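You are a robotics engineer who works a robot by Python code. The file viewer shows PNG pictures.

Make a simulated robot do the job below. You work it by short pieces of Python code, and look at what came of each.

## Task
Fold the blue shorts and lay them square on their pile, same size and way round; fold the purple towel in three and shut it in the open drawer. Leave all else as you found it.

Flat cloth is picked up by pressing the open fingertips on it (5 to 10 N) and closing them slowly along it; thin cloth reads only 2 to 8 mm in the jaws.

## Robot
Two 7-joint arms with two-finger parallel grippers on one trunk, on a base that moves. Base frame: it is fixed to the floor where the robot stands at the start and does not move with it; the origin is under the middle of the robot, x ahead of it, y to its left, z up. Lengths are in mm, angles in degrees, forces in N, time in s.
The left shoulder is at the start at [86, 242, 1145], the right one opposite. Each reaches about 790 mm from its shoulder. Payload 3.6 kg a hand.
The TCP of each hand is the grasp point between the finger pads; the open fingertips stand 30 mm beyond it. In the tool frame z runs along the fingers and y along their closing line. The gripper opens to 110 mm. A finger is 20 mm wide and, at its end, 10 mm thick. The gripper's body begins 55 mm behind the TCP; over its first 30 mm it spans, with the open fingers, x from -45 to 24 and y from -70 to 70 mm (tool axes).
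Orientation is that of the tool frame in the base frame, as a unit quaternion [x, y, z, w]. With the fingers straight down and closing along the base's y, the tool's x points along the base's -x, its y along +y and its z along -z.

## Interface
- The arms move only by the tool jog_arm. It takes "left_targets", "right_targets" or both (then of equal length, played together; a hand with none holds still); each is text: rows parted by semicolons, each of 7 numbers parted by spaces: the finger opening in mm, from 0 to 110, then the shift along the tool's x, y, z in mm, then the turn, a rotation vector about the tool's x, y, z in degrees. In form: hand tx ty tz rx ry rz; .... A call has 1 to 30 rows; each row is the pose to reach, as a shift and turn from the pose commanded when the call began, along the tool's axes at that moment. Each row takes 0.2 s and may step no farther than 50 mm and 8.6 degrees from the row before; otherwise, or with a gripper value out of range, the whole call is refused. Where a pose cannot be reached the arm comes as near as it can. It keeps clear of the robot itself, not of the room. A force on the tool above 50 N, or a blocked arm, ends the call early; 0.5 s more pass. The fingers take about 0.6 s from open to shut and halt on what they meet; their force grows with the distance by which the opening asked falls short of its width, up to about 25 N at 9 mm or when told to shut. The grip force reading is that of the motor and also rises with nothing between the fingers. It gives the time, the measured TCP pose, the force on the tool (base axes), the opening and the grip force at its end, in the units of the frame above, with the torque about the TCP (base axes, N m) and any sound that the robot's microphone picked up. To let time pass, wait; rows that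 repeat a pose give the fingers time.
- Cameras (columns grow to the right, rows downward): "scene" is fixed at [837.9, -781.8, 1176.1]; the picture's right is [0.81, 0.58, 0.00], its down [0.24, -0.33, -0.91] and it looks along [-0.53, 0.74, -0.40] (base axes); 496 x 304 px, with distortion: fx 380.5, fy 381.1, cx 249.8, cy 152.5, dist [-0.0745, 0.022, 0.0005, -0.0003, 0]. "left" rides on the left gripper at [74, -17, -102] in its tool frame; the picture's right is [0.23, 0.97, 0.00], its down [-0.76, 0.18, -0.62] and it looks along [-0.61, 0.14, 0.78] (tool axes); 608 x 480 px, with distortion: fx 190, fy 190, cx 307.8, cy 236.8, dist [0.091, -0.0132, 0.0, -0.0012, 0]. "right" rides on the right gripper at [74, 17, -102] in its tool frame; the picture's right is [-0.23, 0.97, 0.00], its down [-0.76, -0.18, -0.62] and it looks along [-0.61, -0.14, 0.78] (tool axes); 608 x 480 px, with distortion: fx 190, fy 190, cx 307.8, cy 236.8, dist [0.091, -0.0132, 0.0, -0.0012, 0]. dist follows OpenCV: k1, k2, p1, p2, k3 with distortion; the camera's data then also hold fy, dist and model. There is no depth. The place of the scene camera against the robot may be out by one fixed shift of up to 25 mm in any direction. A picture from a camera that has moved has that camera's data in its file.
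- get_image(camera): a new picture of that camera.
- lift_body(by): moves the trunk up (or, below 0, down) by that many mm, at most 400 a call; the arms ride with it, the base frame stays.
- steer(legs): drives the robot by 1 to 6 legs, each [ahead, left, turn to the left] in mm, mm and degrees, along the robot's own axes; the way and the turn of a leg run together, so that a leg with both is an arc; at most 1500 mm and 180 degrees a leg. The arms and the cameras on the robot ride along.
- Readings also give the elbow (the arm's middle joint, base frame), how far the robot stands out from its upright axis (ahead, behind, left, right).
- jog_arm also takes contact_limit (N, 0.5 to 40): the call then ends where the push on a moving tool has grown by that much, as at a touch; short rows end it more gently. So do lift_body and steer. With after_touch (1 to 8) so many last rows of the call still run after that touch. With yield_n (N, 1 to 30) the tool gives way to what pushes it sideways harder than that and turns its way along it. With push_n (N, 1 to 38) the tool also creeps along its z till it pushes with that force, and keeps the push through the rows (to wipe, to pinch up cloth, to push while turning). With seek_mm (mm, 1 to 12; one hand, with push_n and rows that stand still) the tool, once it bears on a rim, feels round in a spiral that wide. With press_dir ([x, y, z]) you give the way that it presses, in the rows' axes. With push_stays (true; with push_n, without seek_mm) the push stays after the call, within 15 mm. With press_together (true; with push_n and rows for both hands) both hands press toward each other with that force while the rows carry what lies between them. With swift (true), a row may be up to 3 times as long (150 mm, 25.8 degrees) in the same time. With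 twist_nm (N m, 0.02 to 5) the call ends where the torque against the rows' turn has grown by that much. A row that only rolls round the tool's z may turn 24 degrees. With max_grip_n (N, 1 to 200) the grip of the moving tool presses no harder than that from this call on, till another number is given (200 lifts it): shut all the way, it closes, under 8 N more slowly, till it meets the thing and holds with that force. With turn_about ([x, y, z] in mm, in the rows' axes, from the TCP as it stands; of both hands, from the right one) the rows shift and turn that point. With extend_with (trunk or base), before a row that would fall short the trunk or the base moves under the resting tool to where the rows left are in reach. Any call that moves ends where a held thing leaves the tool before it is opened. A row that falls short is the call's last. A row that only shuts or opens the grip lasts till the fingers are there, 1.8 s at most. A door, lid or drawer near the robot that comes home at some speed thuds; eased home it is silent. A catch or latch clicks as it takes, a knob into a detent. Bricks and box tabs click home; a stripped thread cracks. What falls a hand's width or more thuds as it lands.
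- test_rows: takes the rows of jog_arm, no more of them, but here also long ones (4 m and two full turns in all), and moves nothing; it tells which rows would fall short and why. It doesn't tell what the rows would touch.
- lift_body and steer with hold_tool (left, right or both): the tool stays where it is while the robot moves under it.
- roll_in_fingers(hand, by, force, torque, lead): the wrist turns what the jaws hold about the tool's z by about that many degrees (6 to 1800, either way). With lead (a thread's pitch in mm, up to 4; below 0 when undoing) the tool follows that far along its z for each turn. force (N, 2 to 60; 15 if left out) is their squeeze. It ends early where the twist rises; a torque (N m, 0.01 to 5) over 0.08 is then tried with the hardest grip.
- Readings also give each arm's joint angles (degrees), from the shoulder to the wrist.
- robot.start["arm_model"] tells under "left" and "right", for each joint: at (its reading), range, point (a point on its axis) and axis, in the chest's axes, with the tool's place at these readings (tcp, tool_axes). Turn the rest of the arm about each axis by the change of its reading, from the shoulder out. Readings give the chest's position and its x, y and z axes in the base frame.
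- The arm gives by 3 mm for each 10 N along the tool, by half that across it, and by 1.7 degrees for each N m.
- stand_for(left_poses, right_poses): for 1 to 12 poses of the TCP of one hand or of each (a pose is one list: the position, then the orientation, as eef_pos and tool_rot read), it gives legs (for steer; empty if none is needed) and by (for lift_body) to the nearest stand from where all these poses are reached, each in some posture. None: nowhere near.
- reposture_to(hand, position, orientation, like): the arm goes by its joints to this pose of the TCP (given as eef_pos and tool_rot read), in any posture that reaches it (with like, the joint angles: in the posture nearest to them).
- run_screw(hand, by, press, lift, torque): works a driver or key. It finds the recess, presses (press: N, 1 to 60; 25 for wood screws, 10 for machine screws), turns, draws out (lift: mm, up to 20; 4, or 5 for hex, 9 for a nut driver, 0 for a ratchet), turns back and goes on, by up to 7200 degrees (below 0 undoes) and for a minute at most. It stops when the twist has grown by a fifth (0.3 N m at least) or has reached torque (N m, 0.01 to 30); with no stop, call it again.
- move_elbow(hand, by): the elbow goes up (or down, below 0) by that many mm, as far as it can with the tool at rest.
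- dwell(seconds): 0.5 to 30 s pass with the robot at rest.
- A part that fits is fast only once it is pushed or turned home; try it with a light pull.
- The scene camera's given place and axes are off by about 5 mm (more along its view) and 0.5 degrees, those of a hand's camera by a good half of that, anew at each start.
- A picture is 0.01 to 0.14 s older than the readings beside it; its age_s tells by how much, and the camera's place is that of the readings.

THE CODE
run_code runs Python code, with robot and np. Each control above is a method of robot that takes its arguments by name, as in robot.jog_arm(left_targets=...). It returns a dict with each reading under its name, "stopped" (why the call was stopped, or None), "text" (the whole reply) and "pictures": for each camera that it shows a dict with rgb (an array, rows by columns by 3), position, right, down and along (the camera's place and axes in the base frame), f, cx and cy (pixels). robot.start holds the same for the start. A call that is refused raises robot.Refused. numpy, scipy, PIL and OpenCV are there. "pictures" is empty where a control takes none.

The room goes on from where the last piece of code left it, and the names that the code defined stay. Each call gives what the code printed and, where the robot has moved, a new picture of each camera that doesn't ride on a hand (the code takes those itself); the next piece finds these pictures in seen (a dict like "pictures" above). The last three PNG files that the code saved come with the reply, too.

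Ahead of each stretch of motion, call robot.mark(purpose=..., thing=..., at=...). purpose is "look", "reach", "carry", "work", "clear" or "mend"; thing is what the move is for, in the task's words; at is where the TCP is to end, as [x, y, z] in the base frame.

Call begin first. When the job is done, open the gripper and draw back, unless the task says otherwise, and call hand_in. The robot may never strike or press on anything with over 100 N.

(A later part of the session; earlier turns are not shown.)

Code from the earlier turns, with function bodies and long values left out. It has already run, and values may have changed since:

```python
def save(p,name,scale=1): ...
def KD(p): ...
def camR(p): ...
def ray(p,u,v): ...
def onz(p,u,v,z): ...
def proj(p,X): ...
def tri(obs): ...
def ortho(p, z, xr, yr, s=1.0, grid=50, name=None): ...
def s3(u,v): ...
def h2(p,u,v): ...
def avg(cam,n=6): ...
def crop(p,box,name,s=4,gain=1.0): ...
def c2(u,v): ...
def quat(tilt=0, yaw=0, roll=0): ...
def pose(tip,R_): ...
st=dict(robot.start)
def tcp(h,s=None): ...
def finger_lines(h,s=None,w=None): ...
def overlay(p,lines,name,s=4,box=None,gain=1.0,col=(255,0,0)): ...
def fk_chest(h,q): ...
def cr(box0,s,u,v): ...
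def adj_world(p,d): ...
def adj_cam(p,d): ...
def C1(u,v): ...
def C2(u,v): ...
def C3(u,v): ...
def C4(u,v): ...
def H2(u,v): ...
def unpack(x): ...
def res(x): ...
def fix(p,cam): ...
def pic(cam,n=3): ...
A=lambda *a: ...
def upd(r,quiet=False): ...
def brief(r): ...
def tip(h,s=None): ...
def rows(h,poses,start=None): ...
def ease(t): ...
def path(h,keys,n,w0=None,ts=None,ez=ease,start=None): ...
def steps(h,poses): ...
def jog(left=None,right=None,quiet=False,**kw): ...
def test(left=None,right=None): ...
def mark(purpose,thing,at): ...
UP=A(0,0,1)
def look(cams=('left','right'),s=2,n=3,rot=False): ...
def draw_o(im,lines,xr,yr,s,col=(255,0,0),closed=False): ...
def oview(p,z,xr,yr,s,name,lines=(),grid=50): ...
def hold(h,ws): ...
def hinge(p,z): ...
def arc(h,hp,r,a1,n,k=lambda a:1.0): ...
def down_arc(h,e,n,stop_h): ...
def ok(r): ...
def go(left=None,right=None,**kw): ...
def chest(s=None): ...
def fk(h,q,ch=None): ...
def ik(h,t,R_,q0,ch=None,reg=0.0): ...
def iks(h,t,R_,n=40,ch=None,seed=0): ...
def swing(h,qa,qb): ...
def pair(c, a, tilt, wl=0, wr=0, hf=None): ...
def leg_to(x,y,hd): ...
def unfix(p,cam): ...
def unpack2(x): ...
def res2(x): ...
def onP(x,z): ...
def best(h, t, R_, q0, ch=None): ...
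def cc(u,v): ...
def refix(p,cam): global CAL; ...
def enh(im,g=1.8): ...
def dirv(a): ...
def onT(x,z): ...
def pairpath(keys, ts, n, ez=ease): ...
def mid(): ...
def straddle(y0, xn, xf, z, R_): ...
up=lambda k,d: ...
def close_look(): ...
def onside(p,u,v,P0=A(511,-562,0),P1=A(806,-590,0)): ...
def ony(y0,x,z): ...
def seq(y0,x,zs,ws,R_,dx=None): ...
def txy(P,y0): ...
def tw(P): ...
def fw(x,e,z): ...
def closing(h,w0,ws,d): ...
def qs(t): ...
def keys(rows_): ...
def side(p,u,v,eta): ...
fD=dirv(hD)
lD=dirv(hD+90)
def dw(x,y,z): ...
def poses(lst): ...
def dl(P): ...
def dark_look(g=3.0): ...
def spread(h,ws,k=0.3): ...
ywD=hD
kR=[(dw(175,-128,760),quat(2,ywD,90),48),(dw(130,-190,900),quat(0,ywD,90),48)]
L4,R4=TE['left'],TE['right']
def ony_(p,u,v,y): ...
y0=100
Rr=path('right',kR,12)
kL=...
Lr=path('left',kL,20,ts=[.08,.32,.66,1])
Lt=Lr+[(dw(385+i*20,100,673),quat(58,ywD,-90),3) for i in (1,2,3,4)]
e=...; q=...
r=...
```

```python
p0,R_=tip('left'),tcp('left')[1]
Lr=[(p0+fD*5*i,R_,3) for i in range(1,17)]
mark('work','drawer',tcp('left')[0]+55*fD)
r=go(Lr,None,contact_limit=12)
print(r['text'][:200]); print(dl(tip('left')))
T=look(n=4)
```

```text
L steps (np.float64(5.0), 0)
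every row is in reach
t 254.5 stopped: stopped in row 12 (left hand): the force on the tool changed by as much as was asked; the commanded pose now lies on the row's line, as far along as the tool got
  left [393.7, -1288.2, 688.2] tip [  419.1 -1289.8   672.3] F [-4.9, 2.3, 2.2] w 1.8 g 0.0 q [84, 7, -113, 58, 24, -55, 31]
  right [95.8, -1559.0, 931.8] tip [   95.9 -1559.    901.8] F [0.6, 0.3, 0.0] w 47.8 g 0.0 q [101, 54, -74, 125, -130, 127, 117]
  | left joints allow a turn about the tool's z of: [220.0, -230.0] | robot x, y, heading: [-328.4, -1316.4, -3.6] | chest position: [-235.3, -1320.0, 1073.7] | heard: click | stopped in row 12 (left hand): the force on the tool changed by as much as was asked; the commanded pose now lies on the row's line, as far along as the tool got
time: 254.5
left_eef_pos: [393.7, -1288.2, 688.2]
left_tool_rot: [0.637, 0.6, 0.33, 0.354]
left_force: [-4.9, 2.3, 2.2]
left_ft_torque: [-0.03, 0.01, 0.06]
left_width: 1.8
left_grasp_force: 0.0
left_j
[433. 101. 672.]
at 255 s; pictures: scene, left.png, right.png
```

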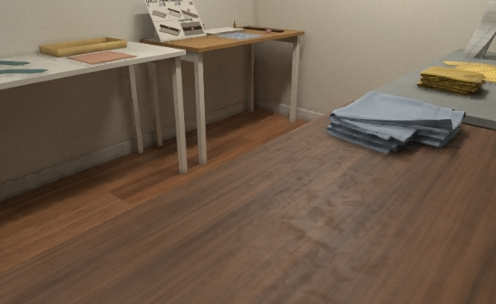

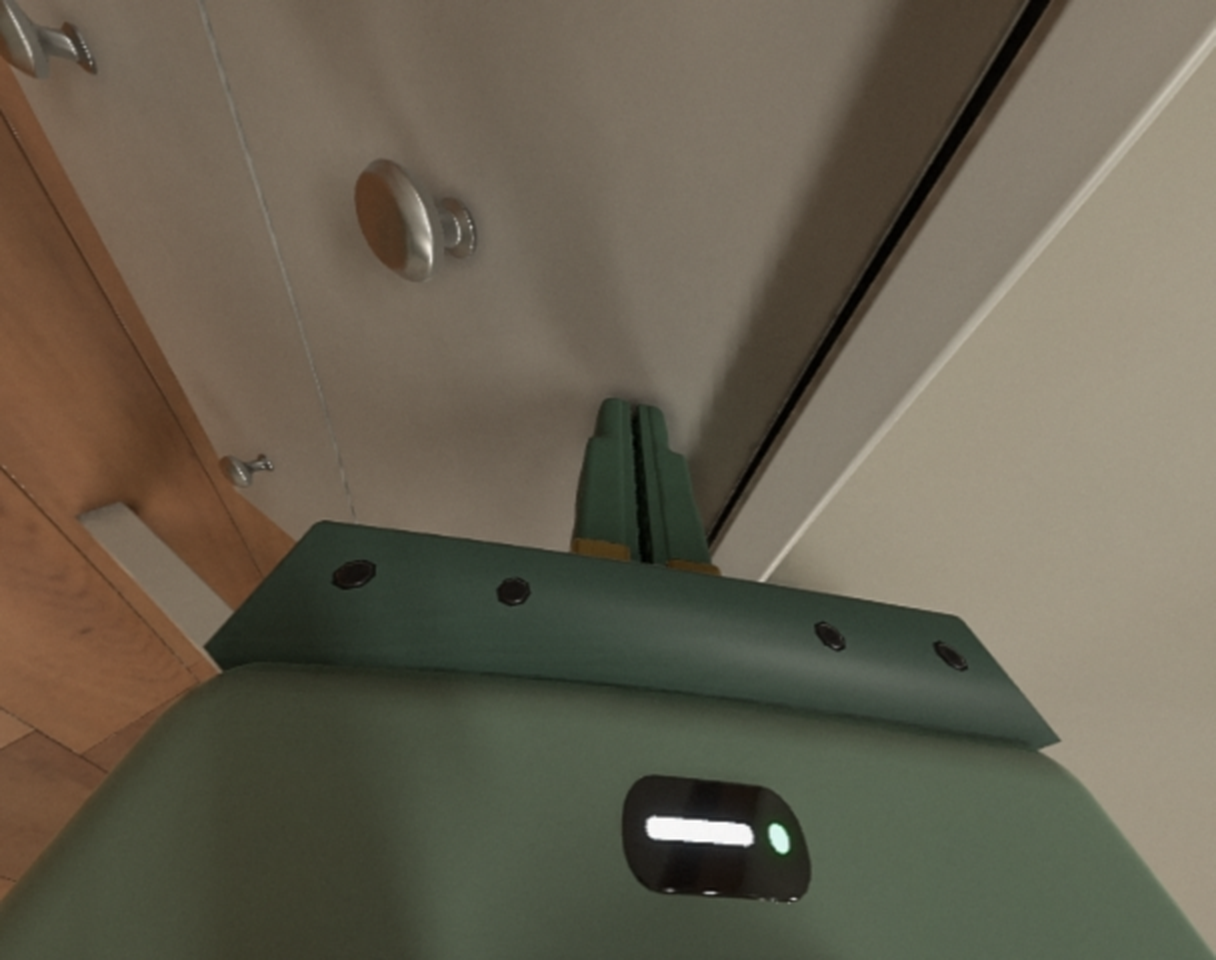

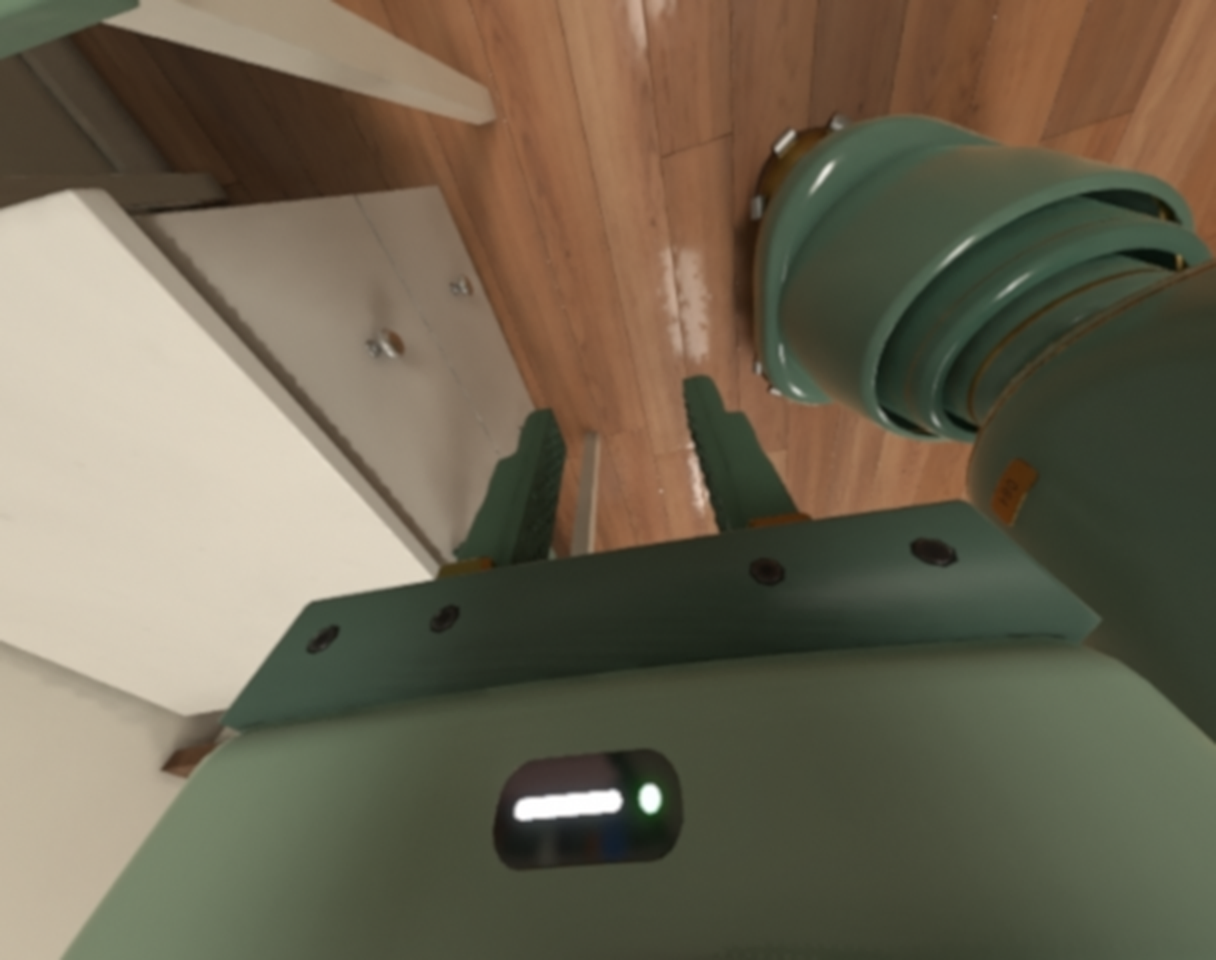

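```python
kL=[(dw(375,102,685),quat(55,ywD,-90),12),(dw(190,150,830),quat(15,ywD,-90),80)]
mark('clear','drawer',kL[-1][0]-kL[-1][1].apply([0,0,30]))
go(path('left',kL,10),None)
T=look(n=4)
S=pic('scene',4); crop(S,(300,60,496,170),'c1.png',6,1.2)
```

```text
L steps (np.float64(36.4), np.float64(6.2))
every row is in reach
t 257.1 stopped: None
  left [173.7, -1223.7, 859.1] tip [  181.5 -1224.3   830.2] F [0.4, -0.4, -0.4] w 80.2 g 0.1 q [113, 35, -103, 119, 103, -93, 23]
  right [96.4, -1559.5, 931.4] tip [   96.4 -1559.5   901.4] F [0.5, 0.5, 0.1] w 47.8 g 0.0 q [101, 54, -74, 125, -130, 127, 117]
  | left joints allow a turn about the tool's z of: [200.0, -150.0] | robot x, y, heading: [-328.5, -1316.4, -3.5] | chest position: [-234.4, -1320.1, 1073.3]
at 257 s; pictures: scene, left.png, right.png, c1.png
```

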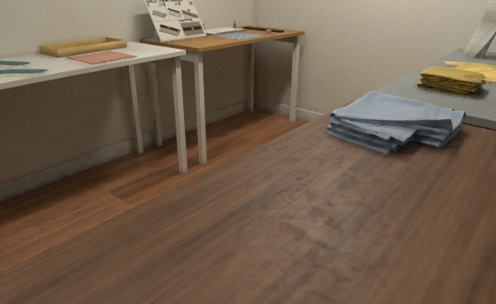

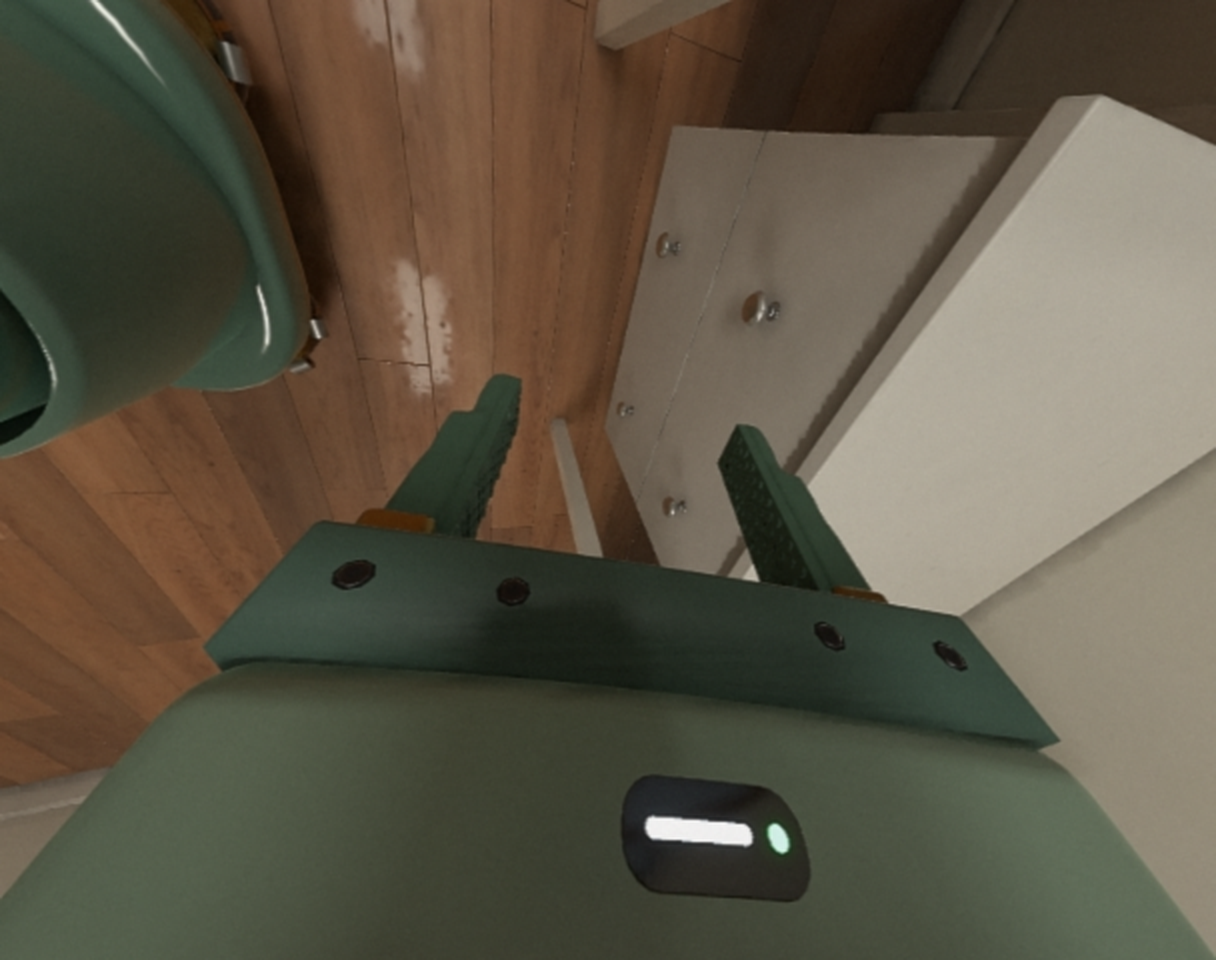

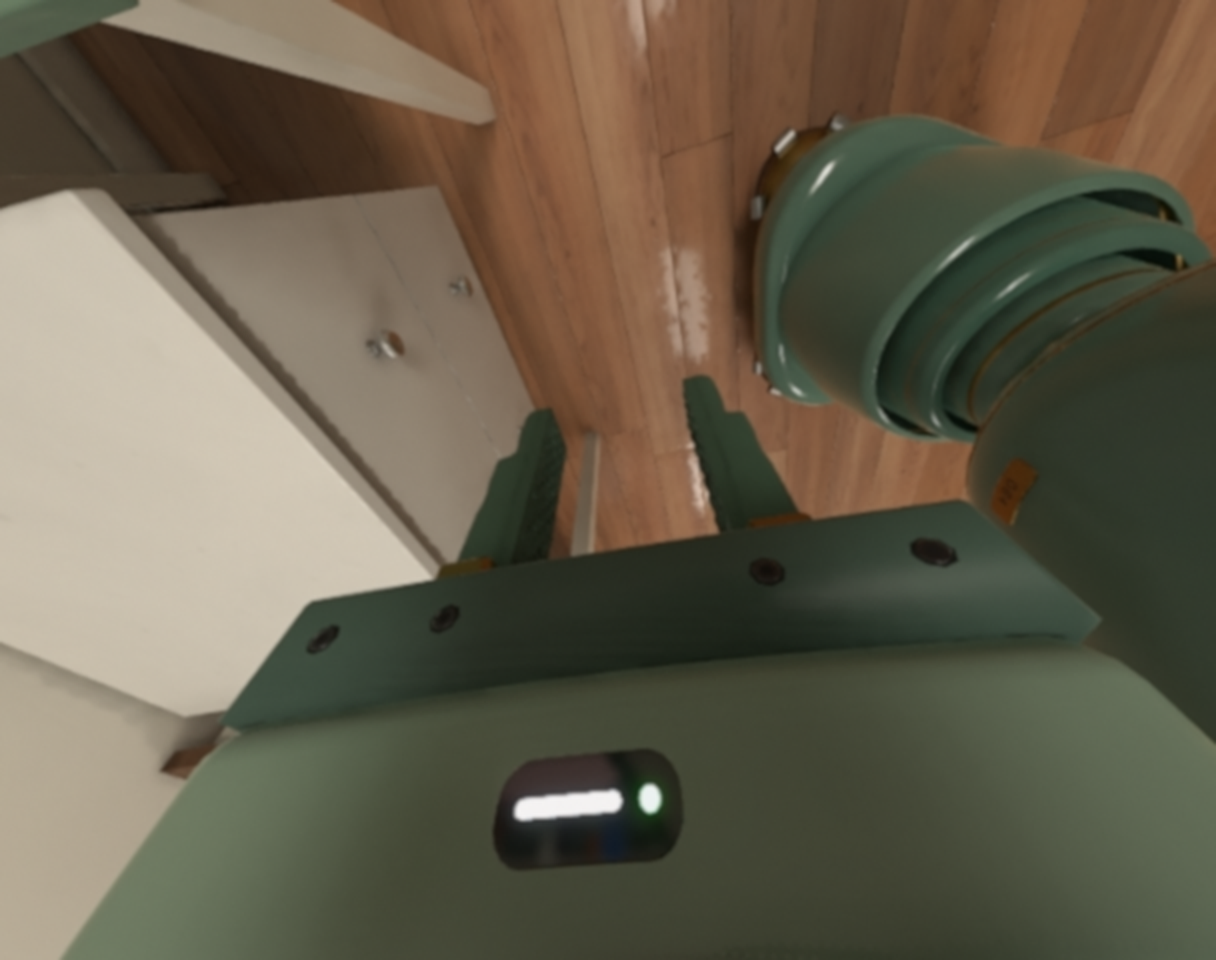

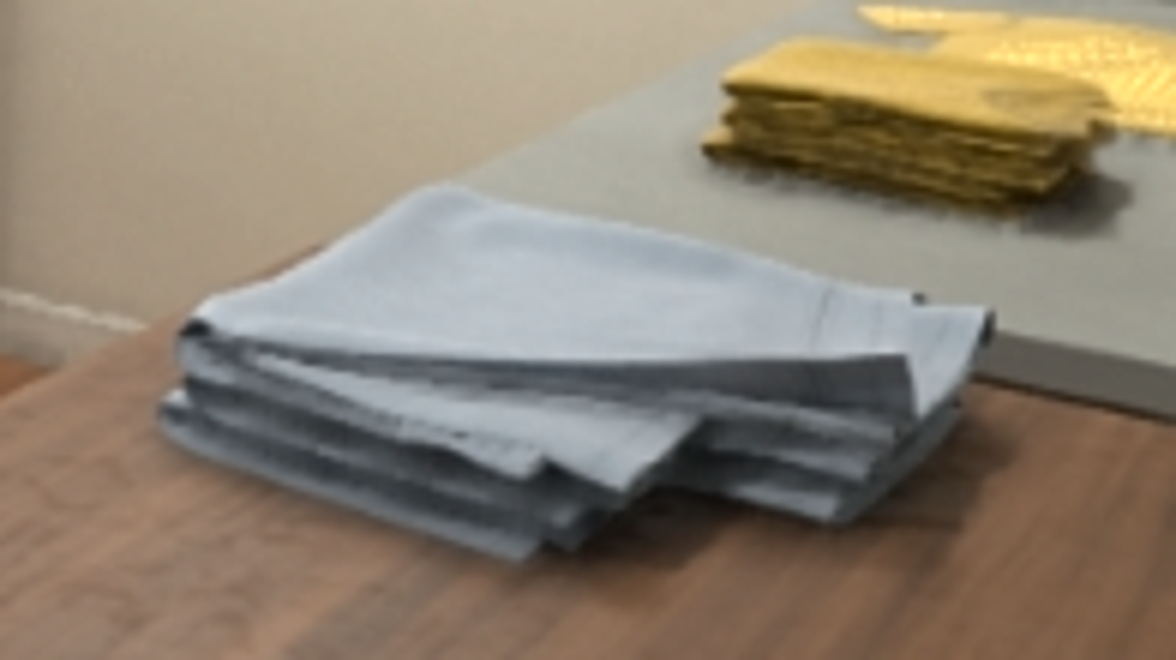

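Request:
hand_in()

```text
Handed in.
```

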